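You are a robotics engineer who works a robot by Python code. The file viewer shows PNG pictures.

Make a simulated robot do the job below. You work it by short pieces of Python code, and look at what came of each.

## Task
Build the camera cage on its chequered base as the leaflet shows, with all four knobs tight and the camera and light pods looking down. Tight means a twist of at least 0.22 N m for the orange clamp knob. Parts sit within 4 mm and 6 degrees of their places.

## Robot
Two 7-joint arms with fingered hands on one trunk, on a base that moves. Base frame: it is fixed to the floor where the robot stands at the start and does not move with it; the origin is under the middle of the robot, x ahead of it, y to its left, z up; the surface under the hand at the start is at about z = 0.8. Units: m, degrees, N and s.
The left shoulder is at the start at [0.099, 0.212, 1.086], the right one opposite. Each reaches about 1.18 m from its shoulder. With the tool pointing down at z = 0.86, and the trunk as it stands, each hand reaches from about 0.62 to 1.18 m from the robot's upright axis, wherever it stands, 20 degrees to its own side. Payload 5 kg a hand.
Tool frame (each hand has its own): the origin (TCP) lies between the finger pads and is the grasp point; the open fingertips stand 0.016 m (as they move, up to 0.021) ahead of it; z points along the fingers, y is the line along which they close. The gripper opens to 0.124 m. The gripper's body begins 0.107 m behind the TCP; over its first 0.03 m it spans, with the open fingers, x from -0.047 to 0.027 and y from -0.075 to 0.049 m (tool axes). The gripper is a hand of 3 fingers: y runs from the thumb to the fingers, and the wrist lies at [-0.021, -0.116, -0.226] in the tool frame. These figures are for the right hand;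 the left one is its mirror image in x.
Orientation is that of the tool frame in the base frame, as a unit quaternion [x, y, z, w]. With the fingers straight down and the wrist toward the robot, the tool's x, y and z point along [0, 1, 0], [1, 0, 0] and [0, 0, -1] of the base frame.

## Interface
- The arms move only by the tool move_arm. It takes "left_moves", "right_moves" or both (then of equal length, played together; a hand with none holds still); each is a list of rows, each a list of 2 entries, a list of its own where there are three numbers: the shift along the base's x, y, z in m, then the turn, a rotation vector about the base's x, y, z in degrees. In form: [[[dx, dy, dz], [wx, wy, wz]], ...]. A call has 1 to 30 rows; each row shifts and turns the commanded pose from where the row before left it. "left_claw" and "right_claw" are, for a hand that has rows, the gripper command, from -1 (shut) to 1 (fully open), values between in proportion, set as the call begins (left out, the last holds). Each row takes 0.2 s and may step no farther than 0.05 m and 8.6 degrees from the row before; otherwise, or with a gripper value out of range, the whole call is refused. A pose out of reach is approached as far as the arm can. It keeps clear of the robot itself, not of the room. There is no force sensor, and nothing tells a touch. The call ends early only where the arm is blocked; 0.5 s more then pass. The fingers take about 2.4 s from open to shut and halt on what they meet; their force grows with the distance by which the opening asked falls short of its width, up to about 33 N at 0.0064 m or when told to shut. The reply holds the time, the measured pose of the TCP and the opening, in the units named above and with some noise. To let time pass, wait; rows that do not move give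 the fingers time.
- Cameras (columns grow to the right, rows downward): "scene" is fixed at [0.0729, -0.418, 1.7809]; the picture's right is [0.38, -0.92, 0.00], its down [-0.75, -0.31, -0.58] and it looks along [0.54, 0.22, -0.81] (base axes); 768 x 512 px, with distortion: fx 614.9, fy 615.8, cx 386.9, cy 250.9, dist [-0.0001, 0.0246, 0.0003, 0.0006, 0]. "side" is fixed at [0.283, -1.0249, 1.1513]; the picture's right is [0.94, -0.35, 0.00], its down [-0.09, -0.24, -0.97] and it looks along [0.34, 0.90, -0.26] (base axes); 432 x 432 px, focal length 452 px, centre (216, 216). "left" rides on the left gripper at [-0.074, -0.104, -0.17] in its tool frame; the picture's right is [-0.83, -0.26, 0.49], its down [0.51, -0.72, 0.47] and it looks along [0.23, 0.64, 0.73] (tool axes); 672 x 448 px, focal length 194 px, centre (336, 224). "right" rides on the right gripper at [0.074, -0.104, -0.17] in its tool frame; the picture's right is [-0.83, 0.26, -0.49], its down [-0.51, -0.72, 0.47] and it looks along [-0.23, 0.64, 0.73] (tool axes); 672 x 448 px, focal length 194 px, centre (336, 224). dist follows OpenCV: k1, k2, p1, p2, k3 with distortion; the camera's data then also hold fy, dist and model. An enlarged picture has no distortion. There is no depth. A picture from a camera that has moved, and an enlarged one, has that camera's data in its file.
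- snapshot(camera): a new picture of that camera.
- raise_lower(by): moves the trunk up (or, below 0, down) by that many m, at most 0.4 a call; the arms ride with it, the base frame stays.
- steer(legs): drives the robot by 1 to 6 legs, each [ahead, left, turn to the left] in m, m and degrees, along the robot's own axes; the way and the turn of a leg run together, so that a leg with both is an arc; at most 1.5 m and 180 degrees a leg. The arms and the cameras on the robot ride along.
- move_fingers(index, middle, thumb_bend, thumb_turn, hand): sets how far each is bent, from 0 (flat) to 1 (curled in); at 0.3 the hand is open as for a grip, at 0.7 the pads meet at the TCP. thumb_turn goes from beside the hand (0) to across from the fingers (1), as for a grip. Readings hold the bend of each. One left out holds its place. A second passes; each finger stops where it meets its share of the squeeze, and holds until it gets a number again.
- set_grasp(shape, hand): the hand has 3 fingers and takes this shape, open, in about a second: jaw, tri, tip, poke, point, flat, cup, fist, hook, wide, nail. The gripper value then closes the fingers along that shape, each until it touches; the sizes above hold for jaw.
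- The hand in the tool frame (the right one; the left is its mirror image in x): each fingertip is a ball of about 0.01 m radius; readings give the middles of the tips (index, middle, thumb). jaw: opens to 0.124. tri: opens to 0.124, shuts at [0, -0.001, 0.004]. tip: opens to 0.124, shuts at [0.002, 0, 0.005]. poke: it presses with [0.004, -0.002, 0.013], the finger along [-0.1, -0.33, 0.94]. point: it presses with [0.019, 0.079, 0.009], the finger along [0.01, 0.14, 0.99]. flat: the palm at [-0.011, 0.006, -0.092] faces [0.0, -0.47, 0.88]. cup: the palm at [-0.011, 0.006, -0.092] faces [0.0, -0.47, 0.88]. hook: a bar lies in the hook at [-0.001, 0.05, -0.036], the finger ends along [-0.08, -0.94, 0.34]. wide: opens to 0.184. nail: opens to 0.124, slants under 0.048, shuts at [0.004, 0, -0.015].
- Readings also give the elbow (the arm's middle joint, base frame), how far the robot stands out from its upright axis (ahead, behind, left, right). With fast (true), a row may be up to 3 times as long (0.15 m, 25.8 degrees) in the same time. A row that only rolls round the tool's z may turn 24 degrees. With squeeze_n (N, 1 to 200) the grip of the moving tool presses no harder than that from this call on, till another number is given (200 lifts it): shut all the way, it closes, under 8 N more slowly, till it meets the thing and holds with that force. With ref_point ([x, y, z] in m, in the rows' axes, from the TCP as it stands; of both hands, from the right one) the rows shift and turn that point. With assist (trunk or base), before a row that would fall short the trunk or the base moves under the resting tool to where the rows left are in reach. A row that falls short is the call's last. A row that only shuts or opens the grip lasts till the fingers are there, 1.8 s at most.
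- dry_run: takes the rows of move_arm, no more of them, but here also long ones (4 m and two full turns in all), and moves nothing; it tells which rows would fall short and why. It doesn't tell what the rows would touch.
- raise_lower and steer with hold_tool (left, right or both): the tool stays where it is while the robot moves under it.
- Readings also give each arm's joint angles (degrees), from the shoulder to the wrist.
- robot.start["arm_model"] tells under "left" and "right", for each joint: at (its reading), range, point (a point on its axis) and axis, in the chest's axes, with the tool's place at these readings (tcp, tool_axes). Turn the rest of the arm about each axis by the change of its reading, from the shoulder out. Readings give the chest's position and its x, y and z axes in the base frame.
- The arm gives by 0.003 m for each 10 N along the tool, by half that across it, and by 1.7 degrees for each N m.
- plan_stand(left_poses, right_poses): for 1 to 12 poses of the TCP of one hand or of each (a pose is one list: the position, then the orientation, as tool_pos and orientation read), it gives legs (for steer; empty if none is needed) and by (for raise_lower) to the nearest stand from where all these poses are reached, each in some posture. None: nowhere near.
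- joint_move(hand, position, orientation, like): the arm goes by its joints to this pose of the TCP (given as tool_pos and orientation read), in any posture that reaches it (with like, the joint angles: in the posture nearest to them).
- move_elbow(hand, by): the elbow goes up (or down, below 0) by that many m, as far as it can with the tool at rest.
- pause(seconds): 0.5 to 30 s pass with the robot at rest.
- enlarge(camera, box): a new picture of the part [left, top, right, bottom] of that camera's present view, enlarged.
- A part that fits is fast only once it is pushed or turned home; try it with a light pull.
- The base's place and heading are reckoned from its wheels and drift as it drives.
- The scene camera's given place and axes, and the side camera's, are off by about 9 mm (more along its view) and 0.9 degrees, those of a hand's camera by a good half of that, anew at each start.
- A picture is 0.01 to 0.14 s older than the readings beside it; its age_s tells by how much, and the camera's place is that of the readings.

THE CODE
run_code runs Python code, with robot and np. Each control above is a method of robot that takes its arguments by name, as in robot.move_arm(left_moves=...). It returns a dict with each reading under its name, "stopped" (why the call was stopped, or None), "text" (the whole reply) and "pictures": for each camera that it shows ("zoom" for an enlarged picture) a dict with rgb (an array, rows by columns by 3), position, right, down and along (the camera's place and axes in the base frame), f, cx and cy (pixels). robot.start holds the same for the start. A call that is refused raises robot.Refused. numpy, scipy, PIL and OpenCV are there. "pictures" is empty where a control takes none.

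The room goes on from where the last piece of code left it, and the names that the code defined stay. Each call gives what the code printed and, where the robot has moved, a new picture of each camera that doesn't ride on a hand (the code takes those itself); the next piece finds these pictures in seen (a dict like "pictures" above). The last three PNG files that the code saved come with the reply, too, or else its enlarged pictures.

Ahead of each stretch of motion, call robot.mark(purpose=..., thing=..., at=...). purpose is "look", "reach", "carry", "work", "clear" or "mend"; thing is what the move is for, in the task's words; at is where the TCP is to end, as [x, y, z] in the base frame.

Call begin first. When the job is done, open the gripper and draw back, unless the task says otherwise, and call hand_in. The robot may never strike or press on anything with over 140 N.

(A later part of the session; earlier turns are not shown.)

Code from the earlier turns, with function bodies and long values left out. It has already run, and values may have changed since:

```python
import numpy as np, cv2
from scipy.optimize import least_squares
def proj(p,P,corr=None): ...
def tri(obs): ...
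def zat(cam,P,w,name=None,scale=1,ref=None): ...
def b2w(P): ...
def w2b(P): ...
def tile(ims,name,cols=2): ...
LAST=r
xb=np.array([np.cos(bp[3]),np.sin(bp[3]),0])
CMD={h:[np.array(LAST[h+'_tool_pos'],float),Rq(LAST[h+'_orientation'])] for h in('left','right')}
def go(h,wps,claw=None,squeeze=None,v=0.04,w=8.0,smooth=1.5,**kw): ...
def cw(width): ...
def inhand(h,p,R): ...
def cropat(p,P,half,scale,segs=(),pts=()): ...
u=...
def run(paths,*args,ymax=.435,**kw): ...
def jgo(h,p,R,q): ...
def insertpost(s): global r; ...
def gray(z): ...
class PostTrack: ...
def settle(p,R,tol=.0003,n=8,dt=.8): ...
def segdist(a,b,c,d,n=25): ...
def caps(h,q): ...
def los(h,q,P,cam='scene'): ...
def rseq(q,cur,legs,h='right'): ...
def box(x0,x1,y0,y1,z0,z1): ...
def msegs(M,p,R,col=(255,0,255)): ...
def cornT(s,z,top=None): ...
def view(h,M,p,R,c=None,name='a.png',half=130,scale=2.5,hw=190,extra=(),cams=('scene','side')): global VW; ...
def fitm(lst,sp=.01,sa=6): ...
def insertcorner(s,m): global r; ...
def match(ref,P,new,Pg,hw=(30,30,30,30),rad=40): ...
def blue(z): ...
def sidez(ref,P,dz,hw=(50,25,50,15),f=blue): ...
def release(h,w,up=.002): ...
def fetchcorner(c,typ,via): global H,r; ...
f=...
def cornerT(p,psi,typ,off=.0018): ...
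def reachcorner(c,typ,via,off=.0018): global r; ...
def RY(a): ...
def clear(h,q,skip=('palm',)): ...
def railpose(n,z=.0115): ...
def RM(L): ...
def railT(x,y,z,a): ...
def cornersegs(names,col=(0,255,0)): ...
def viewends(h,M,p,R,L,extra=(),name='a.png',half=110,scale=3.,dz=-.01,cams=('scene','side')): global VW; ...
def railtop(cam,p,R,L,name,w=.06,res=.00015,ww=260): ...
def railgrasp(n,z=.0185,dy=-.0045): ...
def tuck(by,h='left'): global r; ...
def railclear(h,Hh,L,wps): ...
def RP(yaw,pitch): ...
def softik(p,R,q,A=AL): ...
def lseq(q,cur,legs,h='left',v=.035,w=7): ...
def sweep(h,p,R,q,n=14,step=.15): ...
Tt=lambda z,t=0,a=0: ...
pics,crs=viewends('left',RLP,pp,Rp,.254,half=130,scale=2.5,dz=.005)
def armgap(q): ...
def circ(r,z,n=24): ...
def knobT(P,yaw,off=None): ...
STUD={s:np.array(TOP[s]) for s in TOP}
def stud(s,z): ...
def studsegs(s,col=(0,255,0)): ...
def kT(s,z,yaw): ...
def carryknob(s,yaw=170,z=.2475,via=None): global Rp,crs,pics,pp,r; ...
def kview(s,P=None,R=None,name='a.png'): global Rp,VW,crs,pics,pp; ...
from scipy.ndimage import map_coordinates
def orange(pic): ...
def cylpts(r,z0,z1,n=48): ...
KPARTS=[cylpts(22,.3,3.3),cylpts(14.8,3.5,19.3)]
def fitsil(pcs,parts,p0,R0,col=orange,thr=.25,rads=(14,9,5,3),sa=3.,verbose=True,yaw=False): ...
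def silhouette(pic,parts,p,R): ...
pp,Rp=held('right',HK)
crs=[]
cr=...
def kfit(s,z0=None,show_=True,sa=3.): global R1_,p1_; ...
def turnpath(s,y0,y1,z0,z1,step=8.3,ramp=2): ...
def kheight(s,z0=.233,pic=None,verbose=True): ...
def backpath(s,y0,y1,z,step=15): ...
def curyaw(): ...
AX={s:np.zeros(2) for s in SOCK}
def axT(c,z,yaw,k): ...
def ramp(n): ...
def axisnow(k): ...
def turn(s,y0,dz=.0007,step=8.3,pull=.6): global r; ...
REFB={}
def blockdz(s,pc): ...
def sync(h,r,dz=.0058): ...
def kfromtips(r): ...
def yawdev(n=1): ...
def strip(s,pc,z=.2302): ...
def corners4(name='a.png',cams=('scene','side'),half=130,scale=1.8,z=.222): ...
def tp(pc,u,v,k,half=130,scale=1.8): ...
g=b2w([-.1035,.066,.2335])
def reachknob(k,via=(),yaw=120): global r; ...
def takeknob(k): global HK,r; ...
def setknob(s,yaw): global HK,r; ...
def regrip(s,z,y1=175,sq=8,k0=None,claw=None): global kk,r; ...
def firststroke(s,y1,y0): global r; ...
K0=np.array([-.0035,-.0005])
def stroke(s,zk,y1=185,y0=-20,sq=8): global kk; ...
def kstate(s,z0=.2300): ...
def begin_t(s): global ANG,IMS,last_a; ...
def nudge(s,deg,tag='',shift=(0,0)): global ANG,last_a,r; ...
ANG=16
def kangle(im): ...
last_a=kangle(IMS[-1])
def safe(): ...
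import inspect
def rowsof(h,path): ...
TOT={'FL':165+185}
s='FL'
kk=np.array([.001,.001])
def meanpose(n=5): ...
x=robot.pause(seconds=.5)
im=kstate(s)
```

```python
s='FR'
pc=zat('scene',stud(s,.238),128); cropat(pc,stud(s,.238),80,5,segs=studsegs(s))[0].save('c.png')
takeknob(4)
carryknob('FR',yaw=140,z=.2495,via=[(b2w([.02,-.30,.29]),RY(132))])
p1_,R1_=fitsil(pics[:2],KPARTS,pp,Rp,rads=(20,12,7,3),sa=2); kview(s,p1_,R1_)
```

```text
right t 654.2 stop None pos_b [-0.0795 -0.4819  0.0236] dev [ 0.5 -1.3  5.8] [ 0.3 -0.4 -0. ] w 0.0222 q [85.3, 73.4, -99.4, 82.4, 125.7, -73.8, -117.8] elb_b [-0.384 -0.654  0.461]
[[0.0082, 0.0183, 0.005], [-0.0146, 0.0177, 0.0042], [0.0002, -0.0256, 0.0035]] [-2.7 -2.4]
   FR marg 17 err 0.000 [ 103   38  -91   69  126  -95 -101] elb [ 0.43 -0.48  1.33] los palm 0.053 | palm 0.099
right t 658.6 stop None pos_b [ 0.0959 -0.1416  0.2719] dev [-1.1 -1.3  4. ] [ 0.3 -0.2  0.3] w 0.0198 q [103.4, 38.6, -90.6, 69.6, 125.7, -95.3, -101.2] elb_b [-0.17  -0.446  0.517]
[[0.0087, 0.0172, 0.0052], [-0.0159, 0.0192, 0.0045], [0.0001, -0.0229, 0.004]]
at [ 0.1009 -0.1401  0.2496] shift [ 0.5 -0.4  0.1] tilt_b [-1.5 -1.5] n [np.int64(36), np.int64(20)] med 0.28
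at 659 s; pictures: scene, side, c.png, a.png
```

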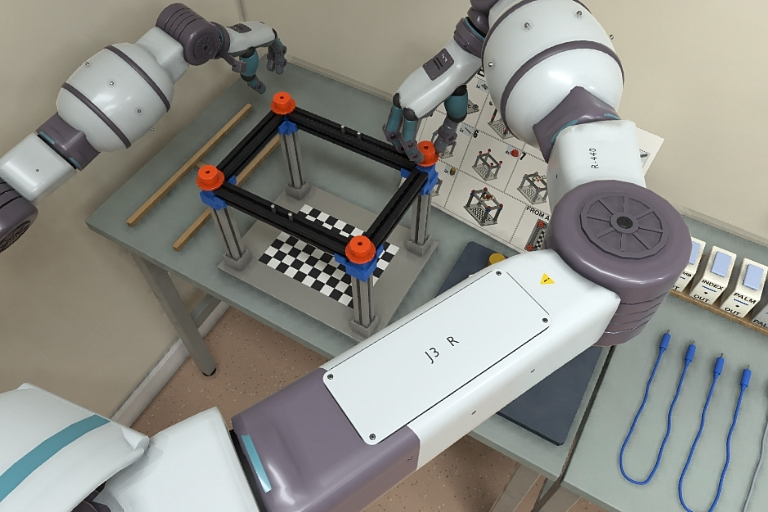

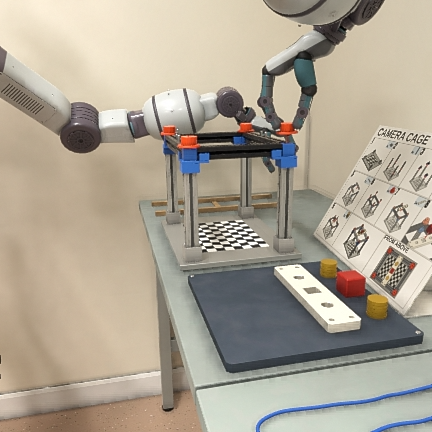

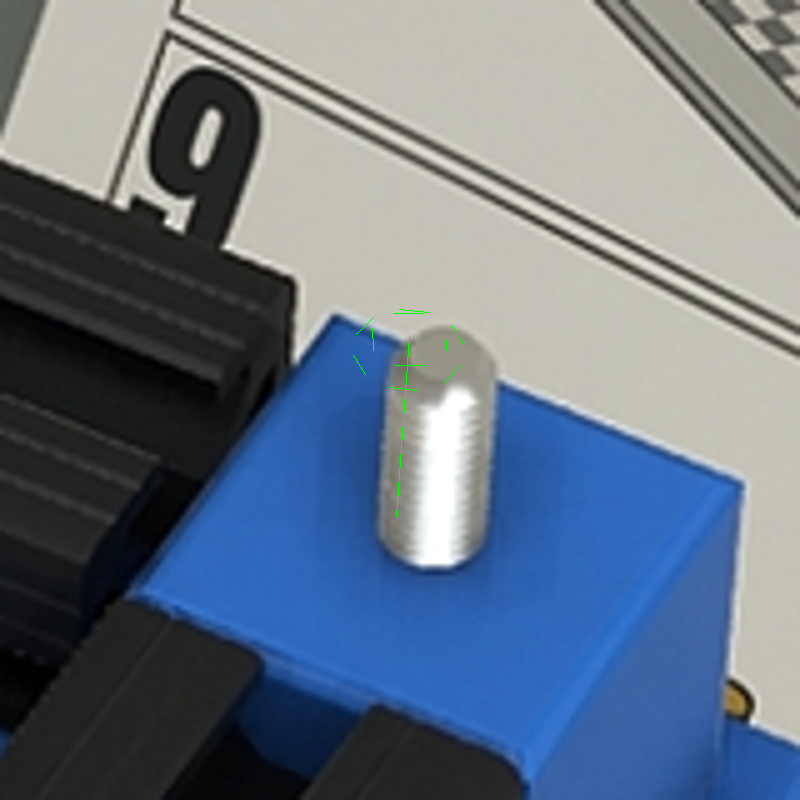

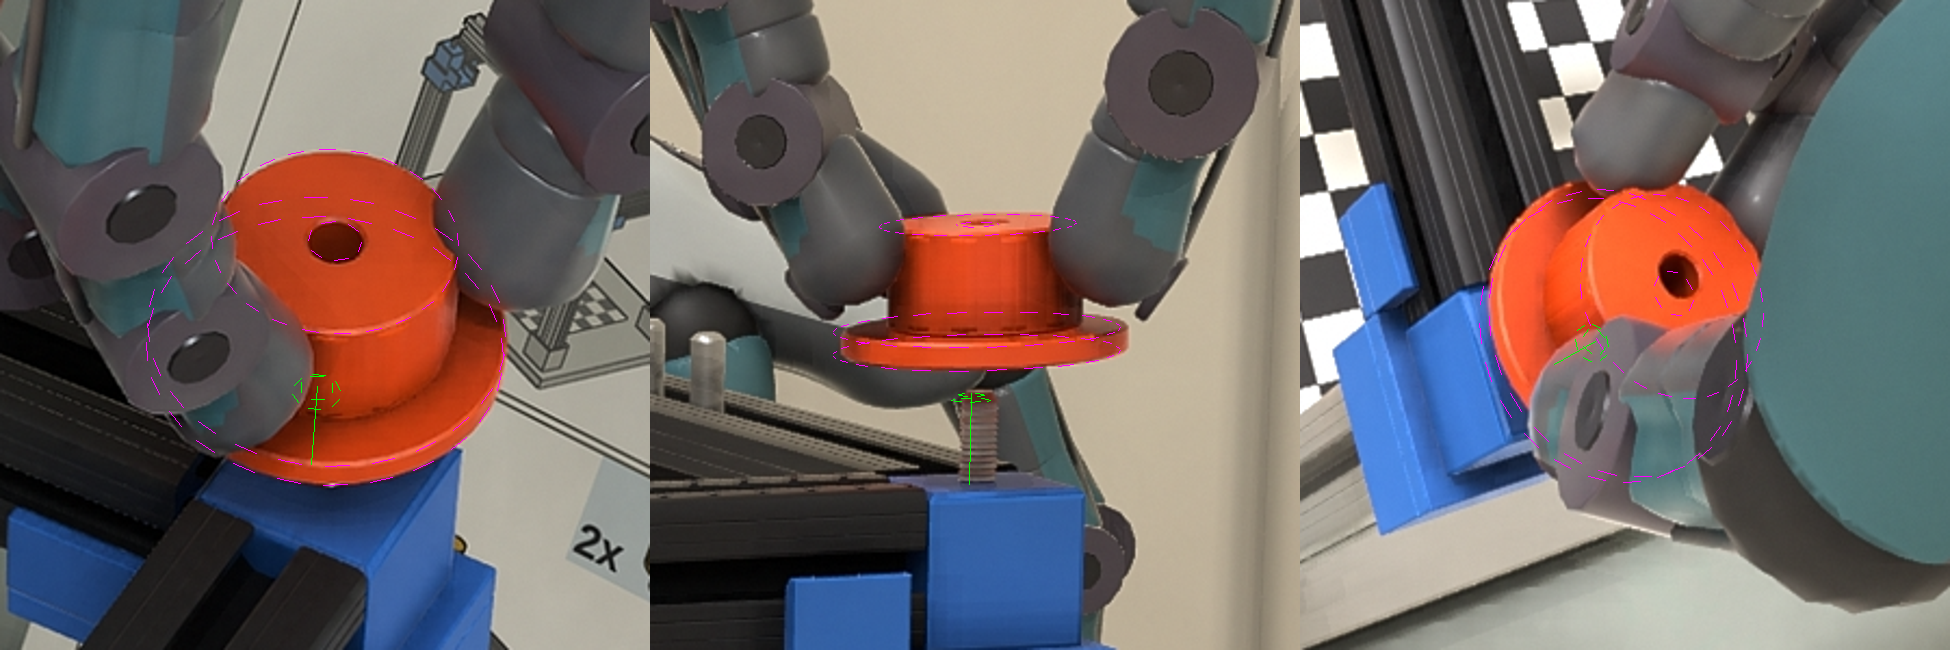

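```python
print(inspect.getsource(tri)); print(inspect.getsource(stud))
u=proj(pc,stud(s,.238)); l,t=int(u[0]-80),int(u[1]-80)
f=lambda x,y:np.array([(x+.5)/5-.5+l,(y+.5)/5-.5+t])
cr=crs[1]; g=lambda x,y:np.array([(x-650+.5)/(650/300)-.5+cr[0],(y+.5)/(650/300)-.5+cr[1]])
for A_,B_ in((f(441,355),g(979,391)),(f(433,530),g(978,484))):
    X=tri([(pc,A_),(pics[1],B_)]); X=X[0] if isinstance(X,tuple) else X; print(np.round(w2b(X),4))
print(STUD[s], w2b(p1_))
```

```text
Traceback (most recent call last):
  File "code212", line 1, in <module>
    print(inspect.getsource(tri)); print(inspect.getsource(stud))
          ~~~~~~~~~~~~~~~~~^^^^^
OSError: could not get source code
at 659 s; pictures: none, as the robot has not moved
```

```python
u=proj(pc,stud(s,.238)); l,t=int(u[0]-80),int(u[1]-80)
f=lambda x,y:np.array([(x+.5)/5-.5+l,(y+.5)/5-.5+t])
cr=crs[1]; g=lambda x,y:np.array([(x-650+.5)/(650/300)-.5+cr[0],(y+.5)/(650/300)-.5+cr[1]])
def tri2(obs,P0):
    so=least_squares(lambda X:np.concatenate([proj(p,X)-u for p,u in obs]),P0,x_scale=.001); return so.x,np.round(so.fun,1)
for A_,B_ in((f(441,355),g(979,391)),(f(433,530),g(978,484))):
    X,res=tri2([(pc,A_),(pics[1],B_)],stud(s,.24)); print(np.round(w2b(X),4),res)
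print(STUD[s], w2b(p1_))
```

```text
[ 0.1003 -0.1419  0.2435] [ 0.8 -1.1 -1.4  1. ]
[ 0.1007 -0.1419  0.2293] [ 0.5 -0.6 -0.8  0.5]
[ 0.1004 -0.1397] [ 0.1009 -0.1401  0.2496]
at 659 s; pictures: none, as the robot has not moved
```

```python
STUD['FR']=np.array([.1005,-.1419]); p1_=p1_+xb*.0004
HK=inhand('right',p1_,R1_)
r=go('right',[(*kT(s,.2465,140),.002),(*kT(s,.2458,140),.002,1),(*kT(s,.2335,140),.0025)],smooth=1,w=1.5); print(r['right_fingertips'],np.round(kfromtips(r)*1000,1))
kfit(s,.235,sa=2)
d=robot.dry_run(right_moves=rowsof('right',turnpath(s,140,-25,.2330,.2320))); print(d['text'][:400])
rseq(np.radians(LAST['right_joint angles']),CMD['right'],[('y%d'%y,[kT(s,.2335,y)]) for y in(120,90,60,30,0,-25,60,150,160,170)])
```

```text
right t 660.9 stop None pos_b [ 0.0947 -0.1435  0.2589] dev [-2.1 -1.8  7. ] [ 0.2 -0.1  0.2] w 0.0193 q [102.4, 37.3, -90.9, 67.8, 125.1, -96.5, -100.8] elb_b [-0.166 -0.438  0.508]
[[0.008, 0.017, 0.0052], [-0.0159, 0.0192, 0.0045], [-0.0002, -0.0243, 0.004]] [-5.6 -1.7]
at [ 0.1001 -0.1413  0.2346] shift [-0.4  0.6 -0.4] tilt_b [ 0.1 -0.9] n [np.int64(34), np.int64(17)] med 0.41
every row is in reach
right fingertips at the last pose, as now bent (base frame): [[0.76, -0.217, 1.065], [0.749, -0.239, 1.065], [0.721, -0.202, 1.066]]
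   y120 marg 20 err 0.000 [102  42 -91  73 126 -84 -84] elb [ 0.41 -0.51  1.32] los palm 0.062 | palm 0.098
   y90 marg 32 err 0.000 [103  50 -93  85 120 -63 -56] elb [ 0.37 -0.55  1.33] los palm 0.070 | palm 0.098
   y60 marg 44 err 0.000 [ 108   55 -101   96  103  -46  -16] elb [ 0.34 -0.58  1.35] los cam 0.039 | palm 0.098
   y30 marg 38 err 0.000 [ 114   55 -108  105   72  -45   37] elb [ 0.33 -0.59  1.38] los bulge 0.046 | palm 0.098
   y0 marg 34 err 0.000 [ 114   52 -107  109   55  -63   77] elb [ 0.35 -0.57  1.38] los bulge 0.003 | palm 0.098
   y-25 marg 34 err 0.000 [ 113   47 -106  108   54  -81  101] elb [ 0.39 -0.54  1.38] los bulge -0.015 | palm 0.096
   y60 marg 34 err 0.000 [ 111   54 -104   96  105  -45  -17] elb [ 0.34 -0.58  1.36] los cam 0.039 | palm 0.098
   y150 marg 14 err 0.000 [ 104   35  -95   65  125 -100 -110] elb [ 0.45 -0.45  1.33] los palm 0.050 | palm 0.098
   y160 marg 9 err 0.000 [ 104   32  -95   64  123 -105 -118] elb [ 0.46 -0.44  1.33] los upper 0.037 | palm 0.098
   y170 marg 5 err 0.000 [ 105   31  -96   63  120 -109 -126] elb [ 0.46 -0.43  1.33] los upper 0.026 | palm 0.098
at 661 s; pictures: scene, side, a.png
```

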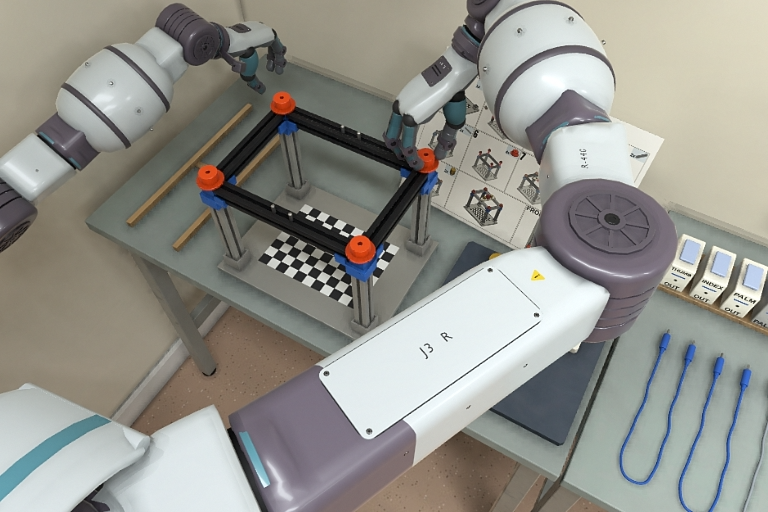

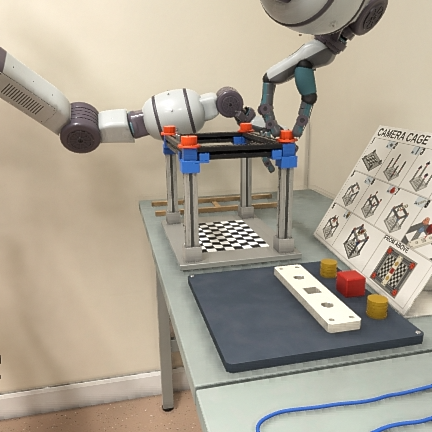

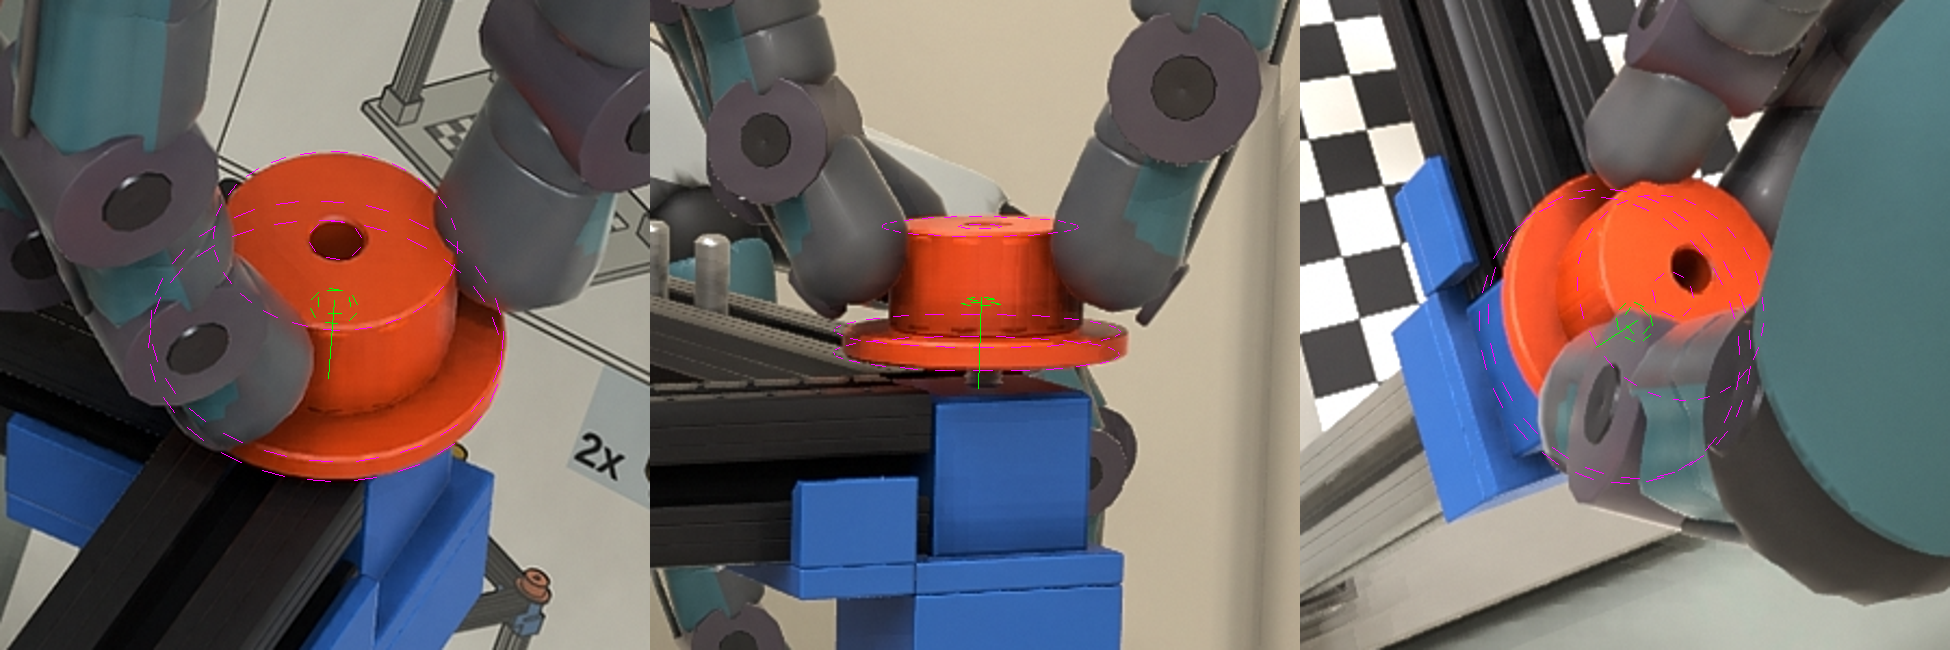

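```python
STUD['FR']=np.array([.1002,-.1410]); AX['FR']=np.array([0.,0.])
d=robot.dry_run(right_moves=rowsof('right',turnpath(s,140,-45,.2330,.2320))); print(d['text'][:200]); assert 'every row is in reach' in d['text']
zk=firststroke('FR',140,-45); TOT['FR']=185; ims=[cropat(REFB['FR'],stud('FR',.232),150,1.6)[0]]
assert zk<.2350 and not r['stopped']
z,pc=stroke('FR',zk+.0005,155,-45); TOT['FR']+=200; ims.append(cropat(pc,stud('FR',.232),150,1.6)[0]); tile(ims,'b.png',4); kview('FR',stud('FR',z))
```

```text
every row is in reach
right fingertips at the last pose, as now bent (base frame): [[0.757, -0.224, 1.065], [0.739, -0.24, 1.065], [0.725, -0.197, 1.066]]
right t 666.3 stop None pos_b [ 0.1032 -0.1437  0.2577] dev [-1.1 -1.8  7.3] [-0.1  0.   0.3] w 0.0191 q [112.2, 42.3, -105.0, 105.2, 58.0, -93.3, 117.0] elb_b [-0.188 -0.476  0.567]
[[0.0077, 0.0157, 0.0049], [-0.0157, 0.0192, 0.0052], [-0.0002, -0.0243, 0.004]]
FR knob base z 233.16 mm  dx 5.7  tilt -2.7  n 18
 grip t 673.0 k [-4.9  0.6] axis off [-0.4  1.7] dev [-0.9 -2.4  6.8] [[0.0088, 0.019, 0.0046], [-0.015, 0.0214, 0.0045], [0.0004, -0.0219, 0.0032]]
right t 678.9 stop None pos_b [ 0.1015 -0.1385  0.258 ] dev [-1.9 -2.1  7.3] [ 0.   0.  -0.2] w 0.0208 q [114.1, 40.4, -106.9, 104.0, 60.6, -94.2, 117.1] elb_b [-0.184 -0.46   0.576]
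 k [-5.9  0.7] [[0.0085, 0.0182, 0.0034], [-0.016, 0.0212, 0.0049], [0.0001, -0.0212, 0.0036]]
FR knob base z 233.20 mm  dx 2.7  tilt -1.3  n 13
   corner moved [-1.73  0.    0.42] net z 232.79
at 679 s; pictures: scene, side, b.png, a.png
```

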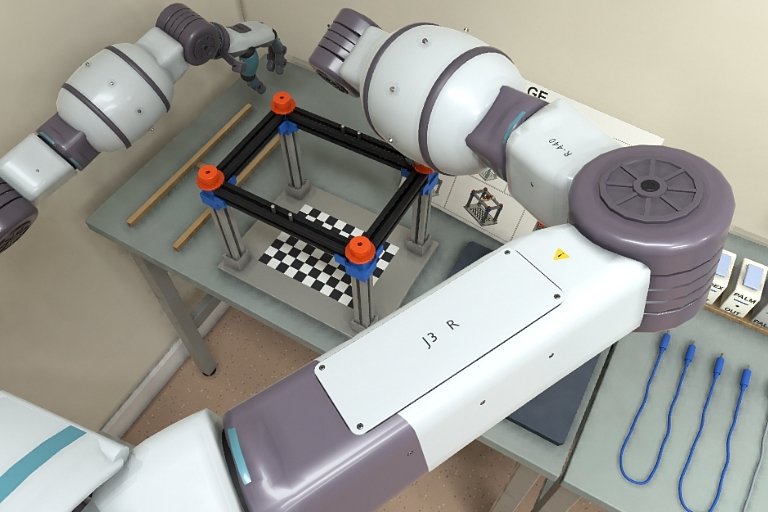

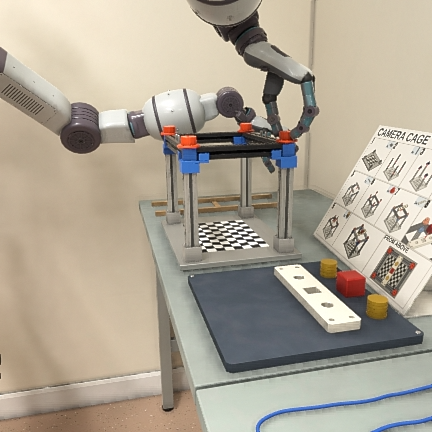

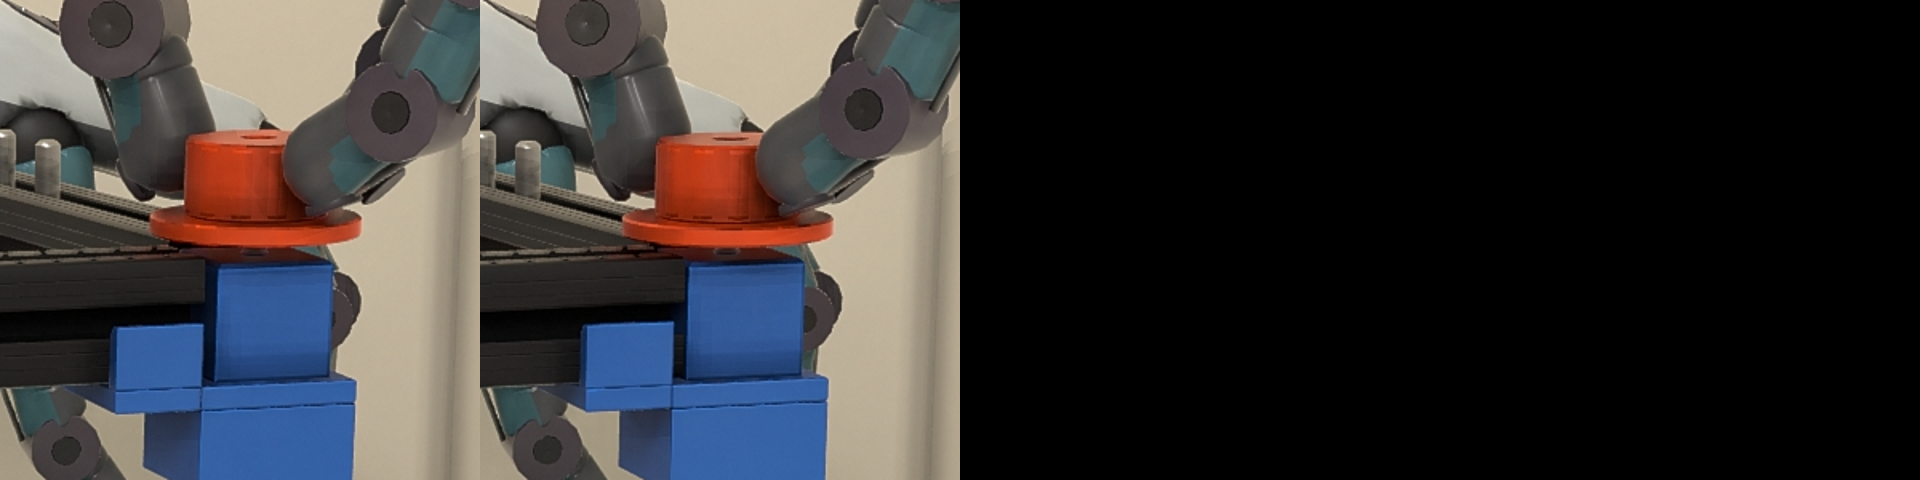

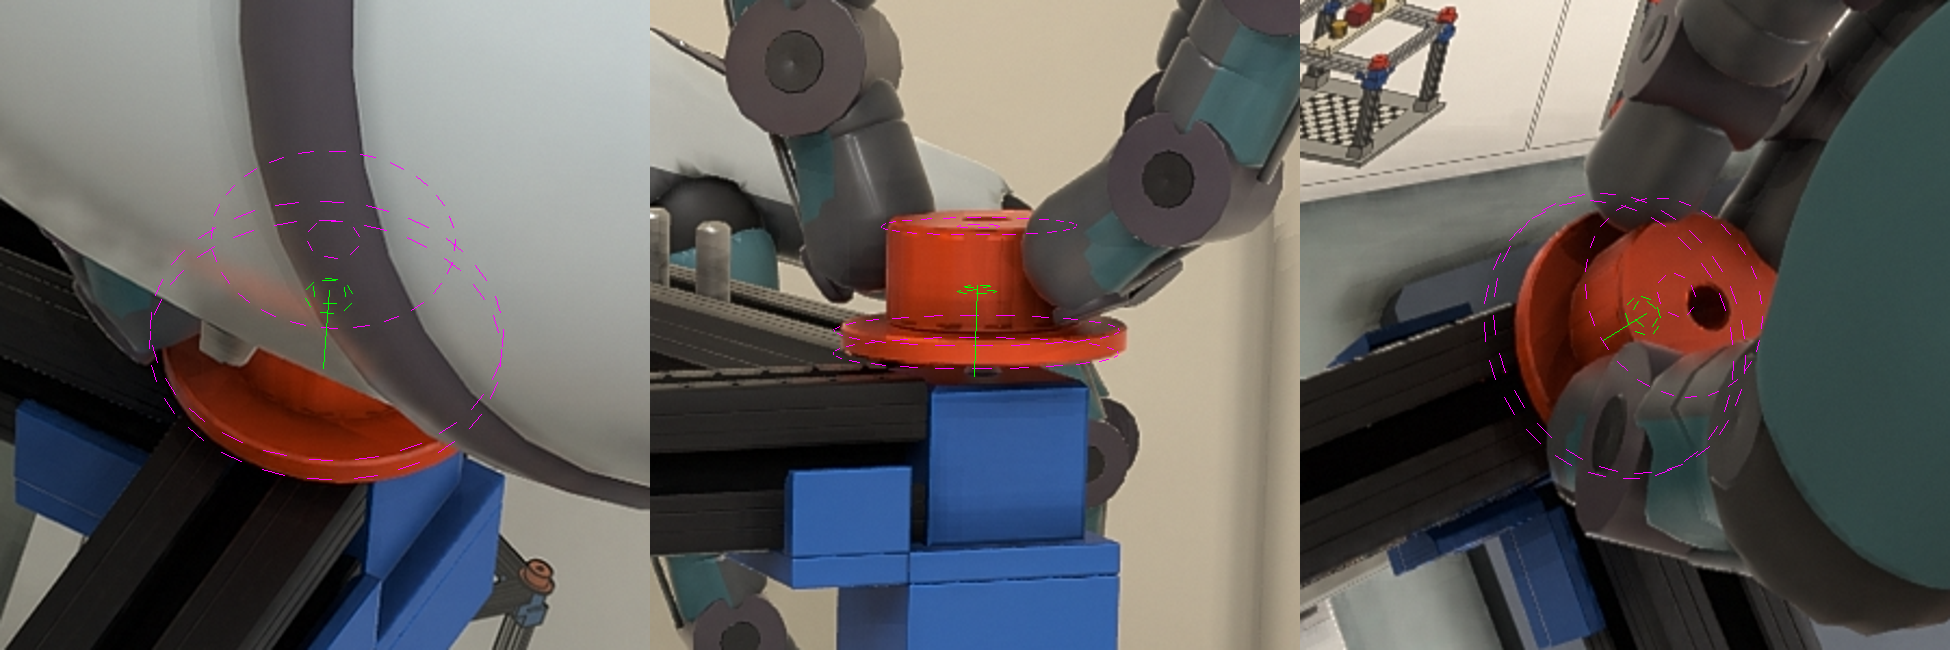

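```python
def ktop(s,pc,z0):
    """height of the knob's base from the far edge of its top in the side view"""
    m=orange(pc); P=stud(s,z0); d=P-pc['position']; d[2]=0; d/=np.linalg.norm(d); A_=P+d*.015+[0,0,.0195]; u=proj(pc,A_); sc=np.linalg.norm(proj(pc,A_+[0,0,.001])-u)
    out=[]
    for du in(-8,-4,0,4):
        t=np.arange(-10,10,.25); f=map_coordinates(m,[u[1]+t,u[0]+du+0*t],order=1); i=np.where((f[1:]>=.28)&(f[:-1]<.28))[0]
        if len(i): out.append(z0-t[i[0]]/sc/1000)
    return np.median(out) if out else np.nan
print(ktop(s,REFB[s],.234),ktop(s,pc,.234))
for i in range(5):
    zs=.2348-TOT[s]*3.1e-6; AX[s]=np.clip(AX[s],[-.001,0],[.0005,.0015])
    z,pc=stroke(s,zs+.0004,155,-45); TOT[s]+=200; print('   top-based z',round(ktop(s,pc,zs-.0006)*1000,2),'expected',round((zs-.0006)*1000,2))
    ims.append(cropat(pc,stud(s,.232),150,1.6)[0])
    if r['stopped'] or r['right_grip_width']<.015: print('check'); break
tile(ims,'b.png',4); print(TOT,AX)
```

```text
0.23156392469083095 0.23114391170649146
 grip t 685.4 k [-2.5  1.3] axis off [-2.1  0.2] dev [-2.7 -0.1  6.8] [[0.0094, 0.0209, 0.0055], [-0.0158, 0.02, 0.005], [-0.0002, -0.0215, 0.0028]]
right t 691.2 stop None pos_b [ 0.0989 -0.1411  0.2565] dev [-1.4 -2.9  5.5] [-0.1  0.3 -0.4] w 0.0193 q [114.9, 40.3, -108.6, 104.1, 61.4, -93.3, 117.5] elb_b [-0.182 -0.461  0.584]
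 k [-4.   0.7] [[0.0083, 0.0196, 0.0048], [-0.0158, 0.02, 0.005], [-0.0002, -0.0215, 0.0028]]
FR knob base z 232.08 mm  dx 2.9  tilt -5.4  n 14
   corner moved [-1.7  -0.    0.32] net z 231.77
   top-based z 232.25 expected 233.01
 grip t 697.8 k [-4.2 -0.1] axis off [-0.6  1.1] dev [-1.9 -0.7  6.9] [[0.0077, 0.0195, 0.0051], [-0.0159, 0.0197, 0.0052], [-0.001, -0.0228, 0.0042]]
right t 703.6 stop None pos_b [ 0.1014 -0.1393  0.2563] dev [-1.5 -1.8  5.8] [-0.   0.1 -0.3] w 0.0191 q [117.1, 39.8, -110.9, 104.0, 62.5, -91.9, 118.1] elb_b [-0.181 -0.457  0.594]
 k [-4.1  0.6] [[0.0093, 0.0185, 0.0047], [-0.0159, 0.0197, 0.0052], [0.0002, -0.0214, 0.0035]]
FR knob base z 231.92 mm  dx 5.4  tilt -4.9  n 20
   corner moved [-1.55  0.    0.5 ] net z 231.42
   top-based z 231.0 expected 232.39
 grip t 709.7 k [-5.2  0.5] axis off [-0.7  2.5] dev [-1.4 -2.2  6.1] [[0.0083, 0.0192, 0.0045], [-0.0153, 0.0215, 0.0046], [0.0005, -0.0219, 0.0035]]
right t 715.6 stop None pos_b [ 0.1019 -0.1372  0.2562] dev [-1.2 -1.6  7.1] [-0.4  0.2  0.3] w 0.021 q [115.3, 39.8, -109.4, 103.8, 61.3, -92.6, 117.2] elb_b [-0.181 -0.457  0.585]
 k [-4.8 -0.1] [[0.008, 0.0183, 0.0036], [-0.0158, 0.0195, 0.0035], [0.0005, -0.0219, 0.0035]]
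FR knob base z 231.37 mm  dx 2.3  tilt -3.6  n 19
   corner moved [-1.97 -0.    0.66] net z 230.70
   top-based z 231.26 expected 231.77
 grip t 722.0 k [-4.8 -0.6] axis off [0. 2.] dev [-1.8 -1.2  7.9] [[0.009, 0.0181, 0.0041], [-0.0147, 0.0206, 0.0055], [0.0003, -0.0233, 0.0035]]
right t 727.8 stop None pos_b [ 0.1015 -0.1384  0.2566] dev [-2.5 -1.6  6.3] [-0.4  0.1  0.2] w 0.0196 q [117.2, 39.5, -111.4, 103.8, 62.4, -91.5, 117.8] elb_b [-0.183 -0.458  0.598]
 k [-5.9 -1.4] [[0.0089, 0.0158, 0.0048], [-0.0151, 0.0196, 0.005], [0.0003, -0.0233, 0.0035]]
FR knob base z 230.15 mm  dx 2.1  tilt -0.3  n 21
   corner moved [-2.36  0.    0.53] net z 229.62
   top-based z 230.68 expected 231.15
 grip t 734.0 k [-4.4  1. ] axis off [-1.5  2.6] dev [ 0.1 -2.   5.4] [[0.0081, 0.02, 0.0039], [-0.0158, 0.0208, 0.0044], [-0.0001, -0.0213, 0.0028]]
right t 740.1 stop None pos_b [ 0.1003 -0.1364  0.2543] dev [-1.4 -0.9  7.2] [-0.   0.1  0.2] w 0.0206 q [114.8, 40.0, -109.0, 103.9, 61.1, -92.8, 117.6] elb_b [-0.184 -0.457  0.585]
 k [-4.1  0.2] [[0.0074, 0.0197, 0.0047], [-0.0154, 0.0199, 0.0048], [0.0008, -0.022, 0.0034]]
FR knob base z 230.04 mm  dx 1.1  tilt 0.0  n 22
   corner moved [-2.49 -0.    0.75] net z 229.28
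   top-based z 228.63 expected 230.53
{'FL': 1490, 'FR': 1385} {'FR': array([-0.0006,  0.0014]), 'NR': array([0.0012, 0.0005]), 'FL': array([-0.001,  0.002]), 'NL': array([0.0003, 0.0002])}
at 740 s; pictures: scene, side, b.png
```

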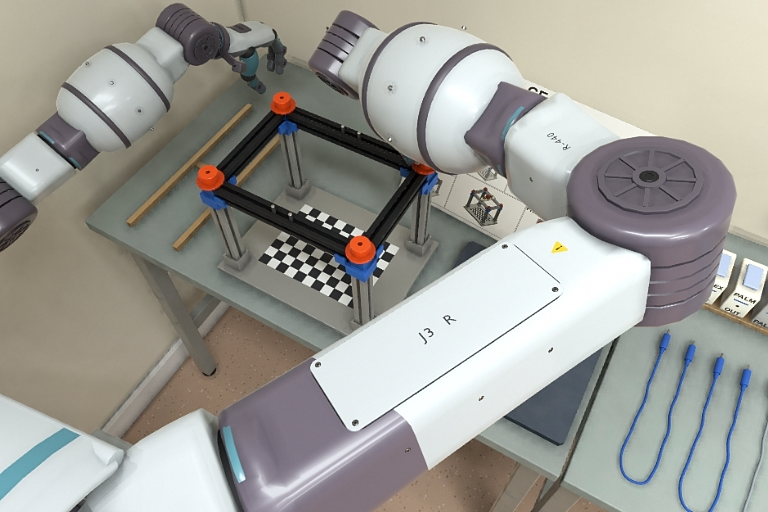

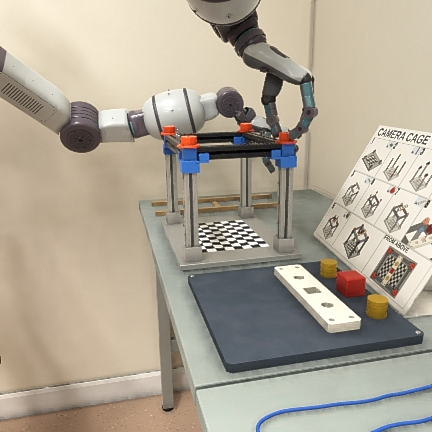

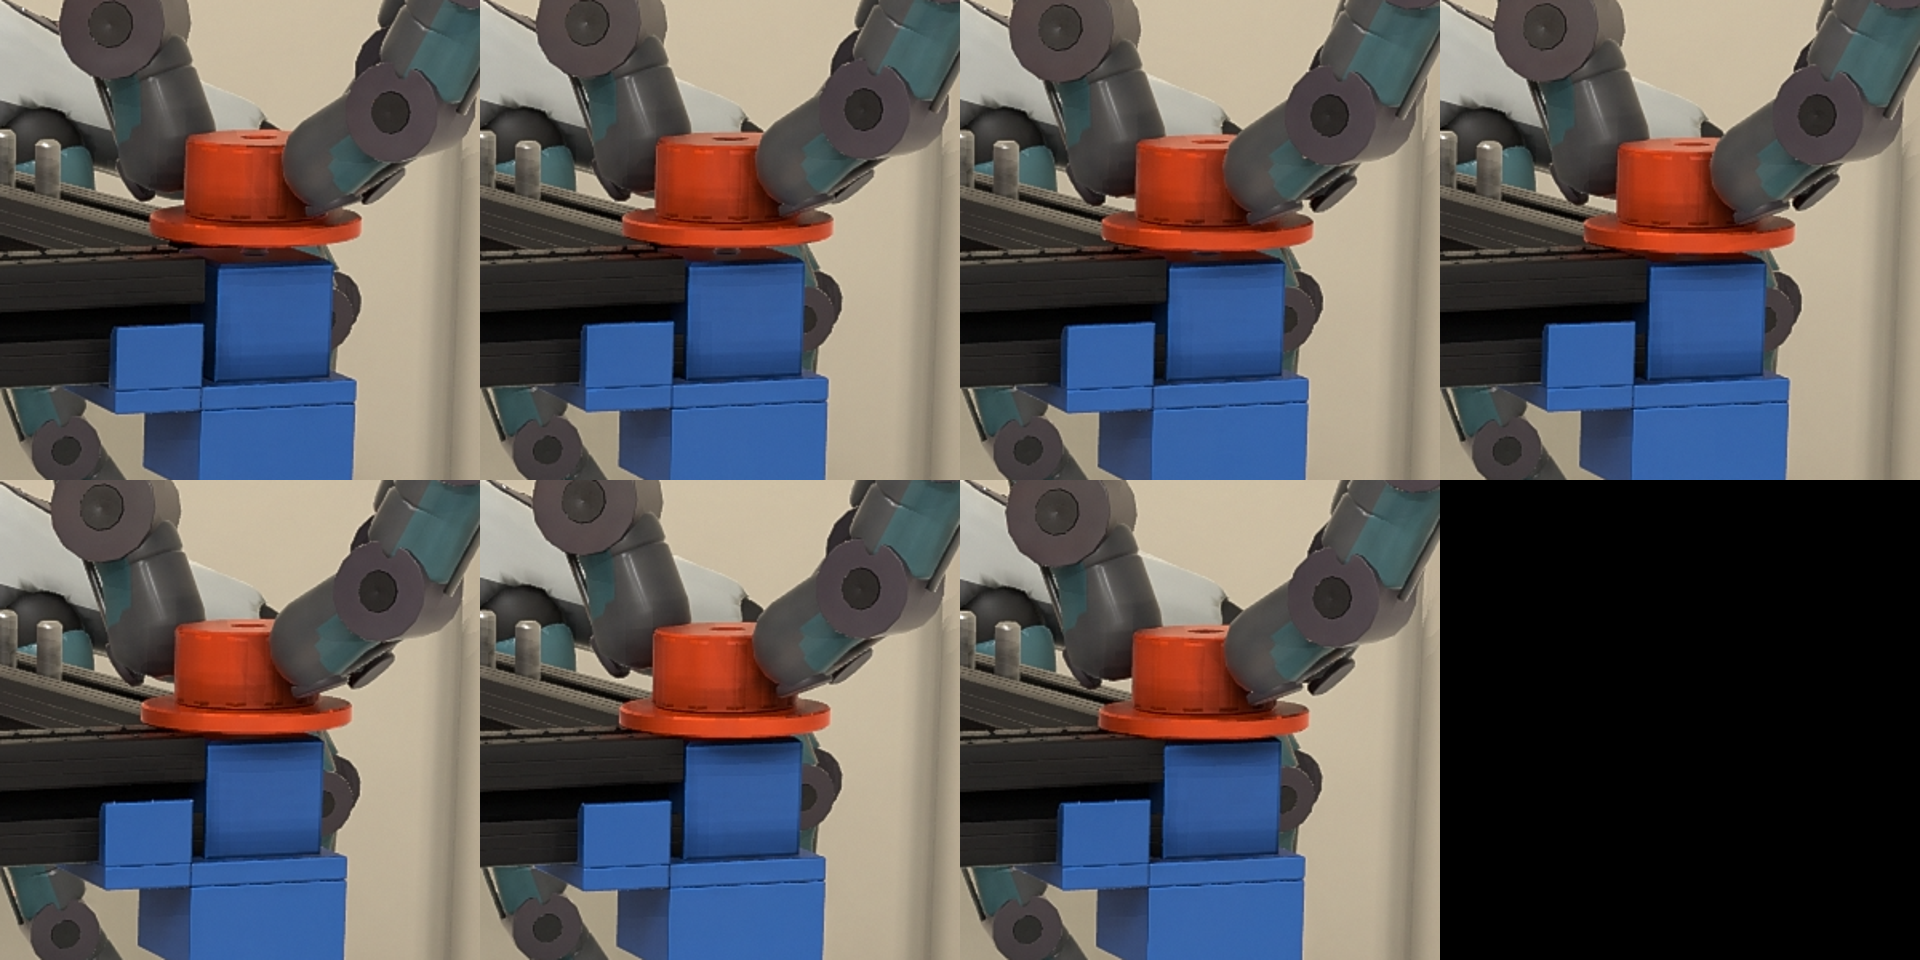

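```python
z,pc=stroke(s,.2309,155,-10); TOT[s]+=165
robot.mark(purpose='work',thing='tighten the orange clamp knob',at=axT(STUD[s],.230,110,K0)[0].tolist())
regrip(s,.2299,155,20,k0=(.0002,.001),claw=cw(.011)); begin_t(s); print(kk); kview(s,stud(s,.230)); IMS[0].save('b.png')
```

```text
grip t 746.6 k [-4.8  1.1] axis off [-1.5  3.2] dev [-0.8 -0.6  9.3] [[0.0083, 0.0194, 0.0054], [-0.0155, 0.021, 0.0056], [-0.0007, -0.0211, 0.0042]]
right t 751.4 stop None pos_b [ 0.0976 -0.1358  0.2562] dev [-1.5 -1.9  5.8] [ 0.  -0.3  0.5] w 0.021 q [118.1, 48.1, -112.5, 110.2, 55.0, -70.0, 88.8] elb_b [-0.221 -0.516  0.591]
 k [-7.4  0.4] [[0.0087, 0.0159, 0.004], [-0.0152, 0.0217, 0.0048], [-0.0007, -0.0211, 0.0042]]
FR knob base z 230.02 mm  dx 1.7  tilt -0.7  n 21
   corner moved [-2.35  0.    0.77] net z 229.25
 grip t 756.9 k [-5.2  1.3] axis off [1.2 6.8] dev [-2.1 -2.5  4.7] [[0.0086, 0.021, 0.0039], [-0.0161, 0.0231, 0.0051], [0.0003, -0.0224, 0.0027]]
angle 14.997372744191749 [0.46 0.12 0.  ]
[-0.0052  0.0013]
at 757 s; pictures: scene, side, a.png, b.png
```

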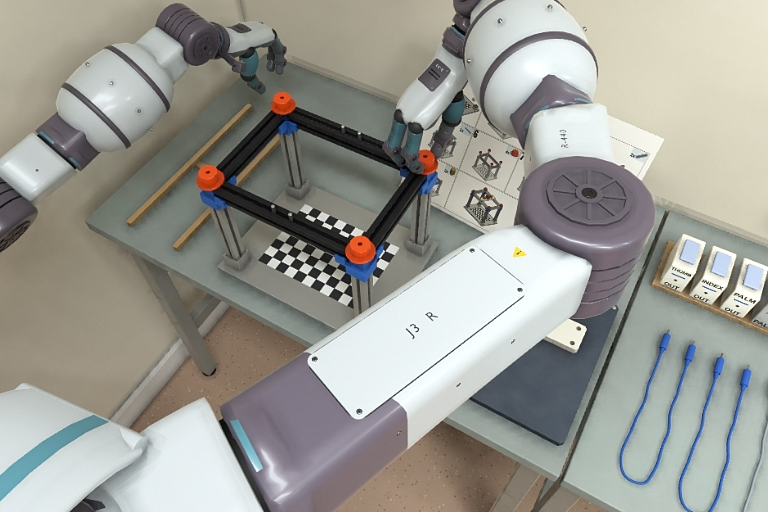

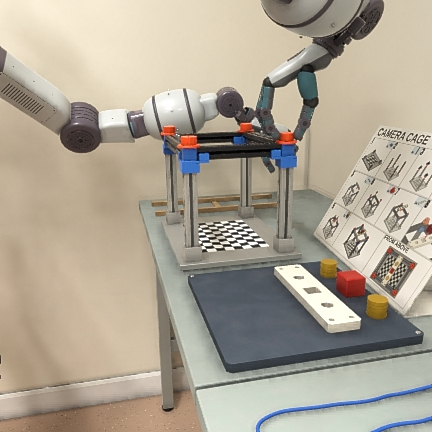

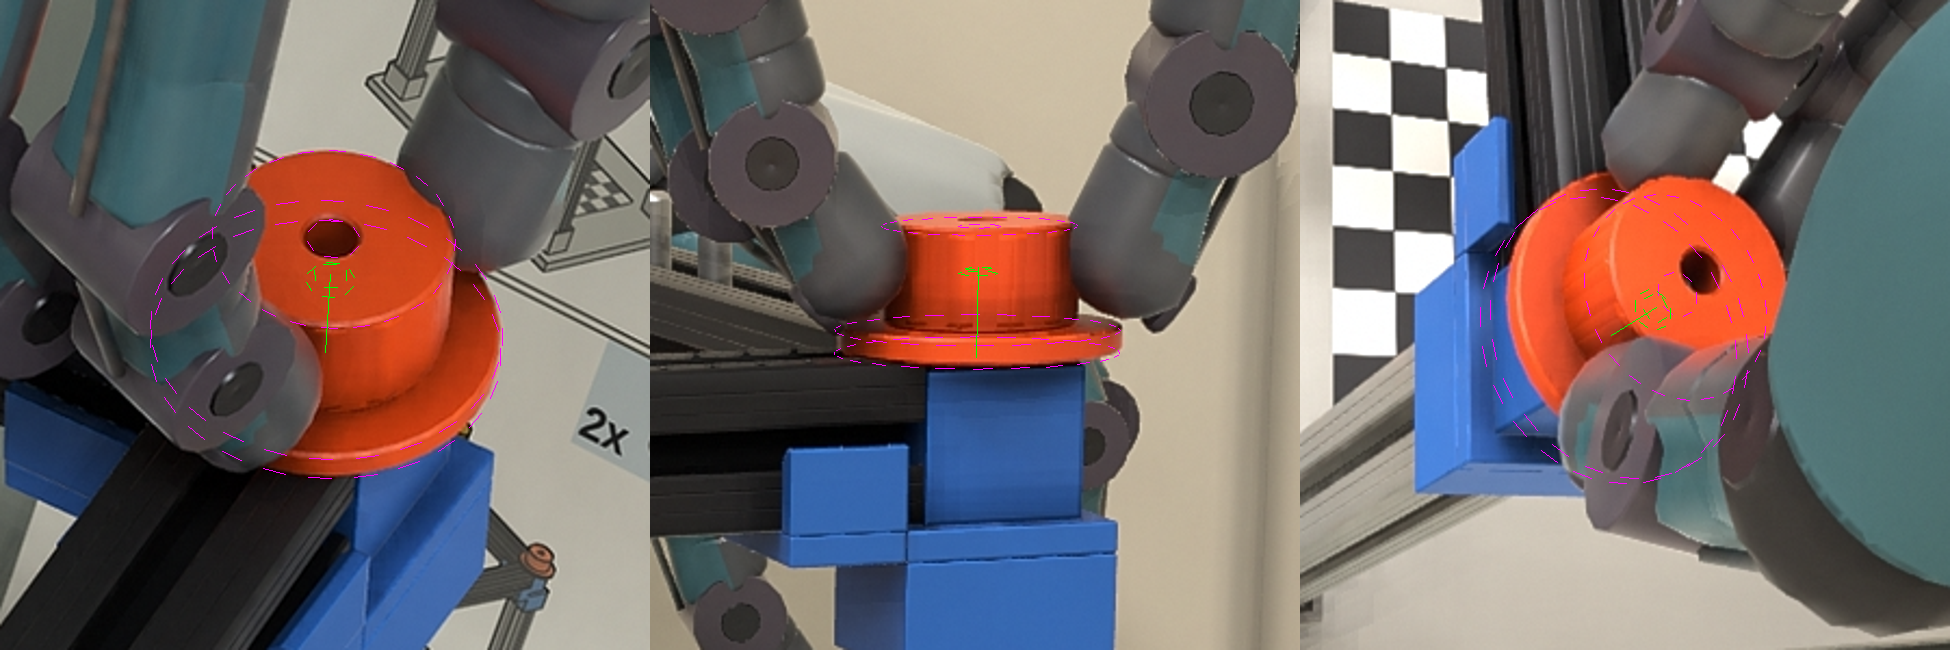

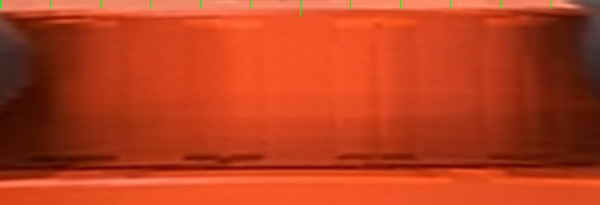

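```python
def nudge(s,deg,tag='',shift=(0,0),dz=0.):
    global r,ANG,last_a
    y1=curyaw(); c0,z=axisnow(kk); n=max(2,int(np.ceil(deg/4)))
    r=run({'right':[axT(c0+np.array(shift)*(i+1)/n,z+dz*(i+1)/n,y1-deg*(i+1)/n,kk) for i in range(n)]},quiet=True); im=kstate(s); a=kangle(im); d=(last_a-a+6)%30-6; ANG+=d; last_a=a; IMS.append(im)
    print(tag,'yaw %.0f knob +%.1f total %.1f'%(curyaw(),d,ANG),'dx %.1f'%im.info['dx'],'give',np.round(yawdev(),2),'dev',np.round((np.array(r['right_tool_pos'])-CMD['right'][0])*1000,1),(np.array(r['right_fingertips'])[:,:2]*1000).round(1).tolist()); return d
def safe():
    T=np.array(r['right_fingertips']); return -.007<T[2,0]<.003 and .0065<T[0,0]<.0135 and T[2,1]<-.0165 and T[1,1]>.012
kk=np.array([0.,.001])
nudge(s,8,dz=.001)
for i in range(3):
    if not safe() or yawdev()[2]>.6: print('stop'); break
    d=nudge(s,8)
    if d<3: break
tile(IMS,'b.png',1); kview(s,stud(s,.230))
```

```text
yaw 147 knob +0.4 total 0.4 dx 1.7 give [ 0.51 -0.01  0.16] dev [-2.  -2.8  5.4] [[9.2, 19.7], [-16.0, 23.6], [-3.2, -22.1]]
 yaw 139 knob +3.1 total 3.5 dx 2.1 give [0.47 0.06 0.2 ] dev [-1.4 -2.7  5.6] [[9.2, 19.7], [-16.8, 23.5], [-3.2, -22.1]]
 yaw 131 knob +2.0 total 5.6 dx 3.1 give [ 0.36 -0.01  0.19] dev [-1.5 -2.7  5.6] [[9.4, 19.0], [-16.8, 23.5], [0.6, -20.7]]
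at 760 s; pictures: scene, side, b.png, a.png
```

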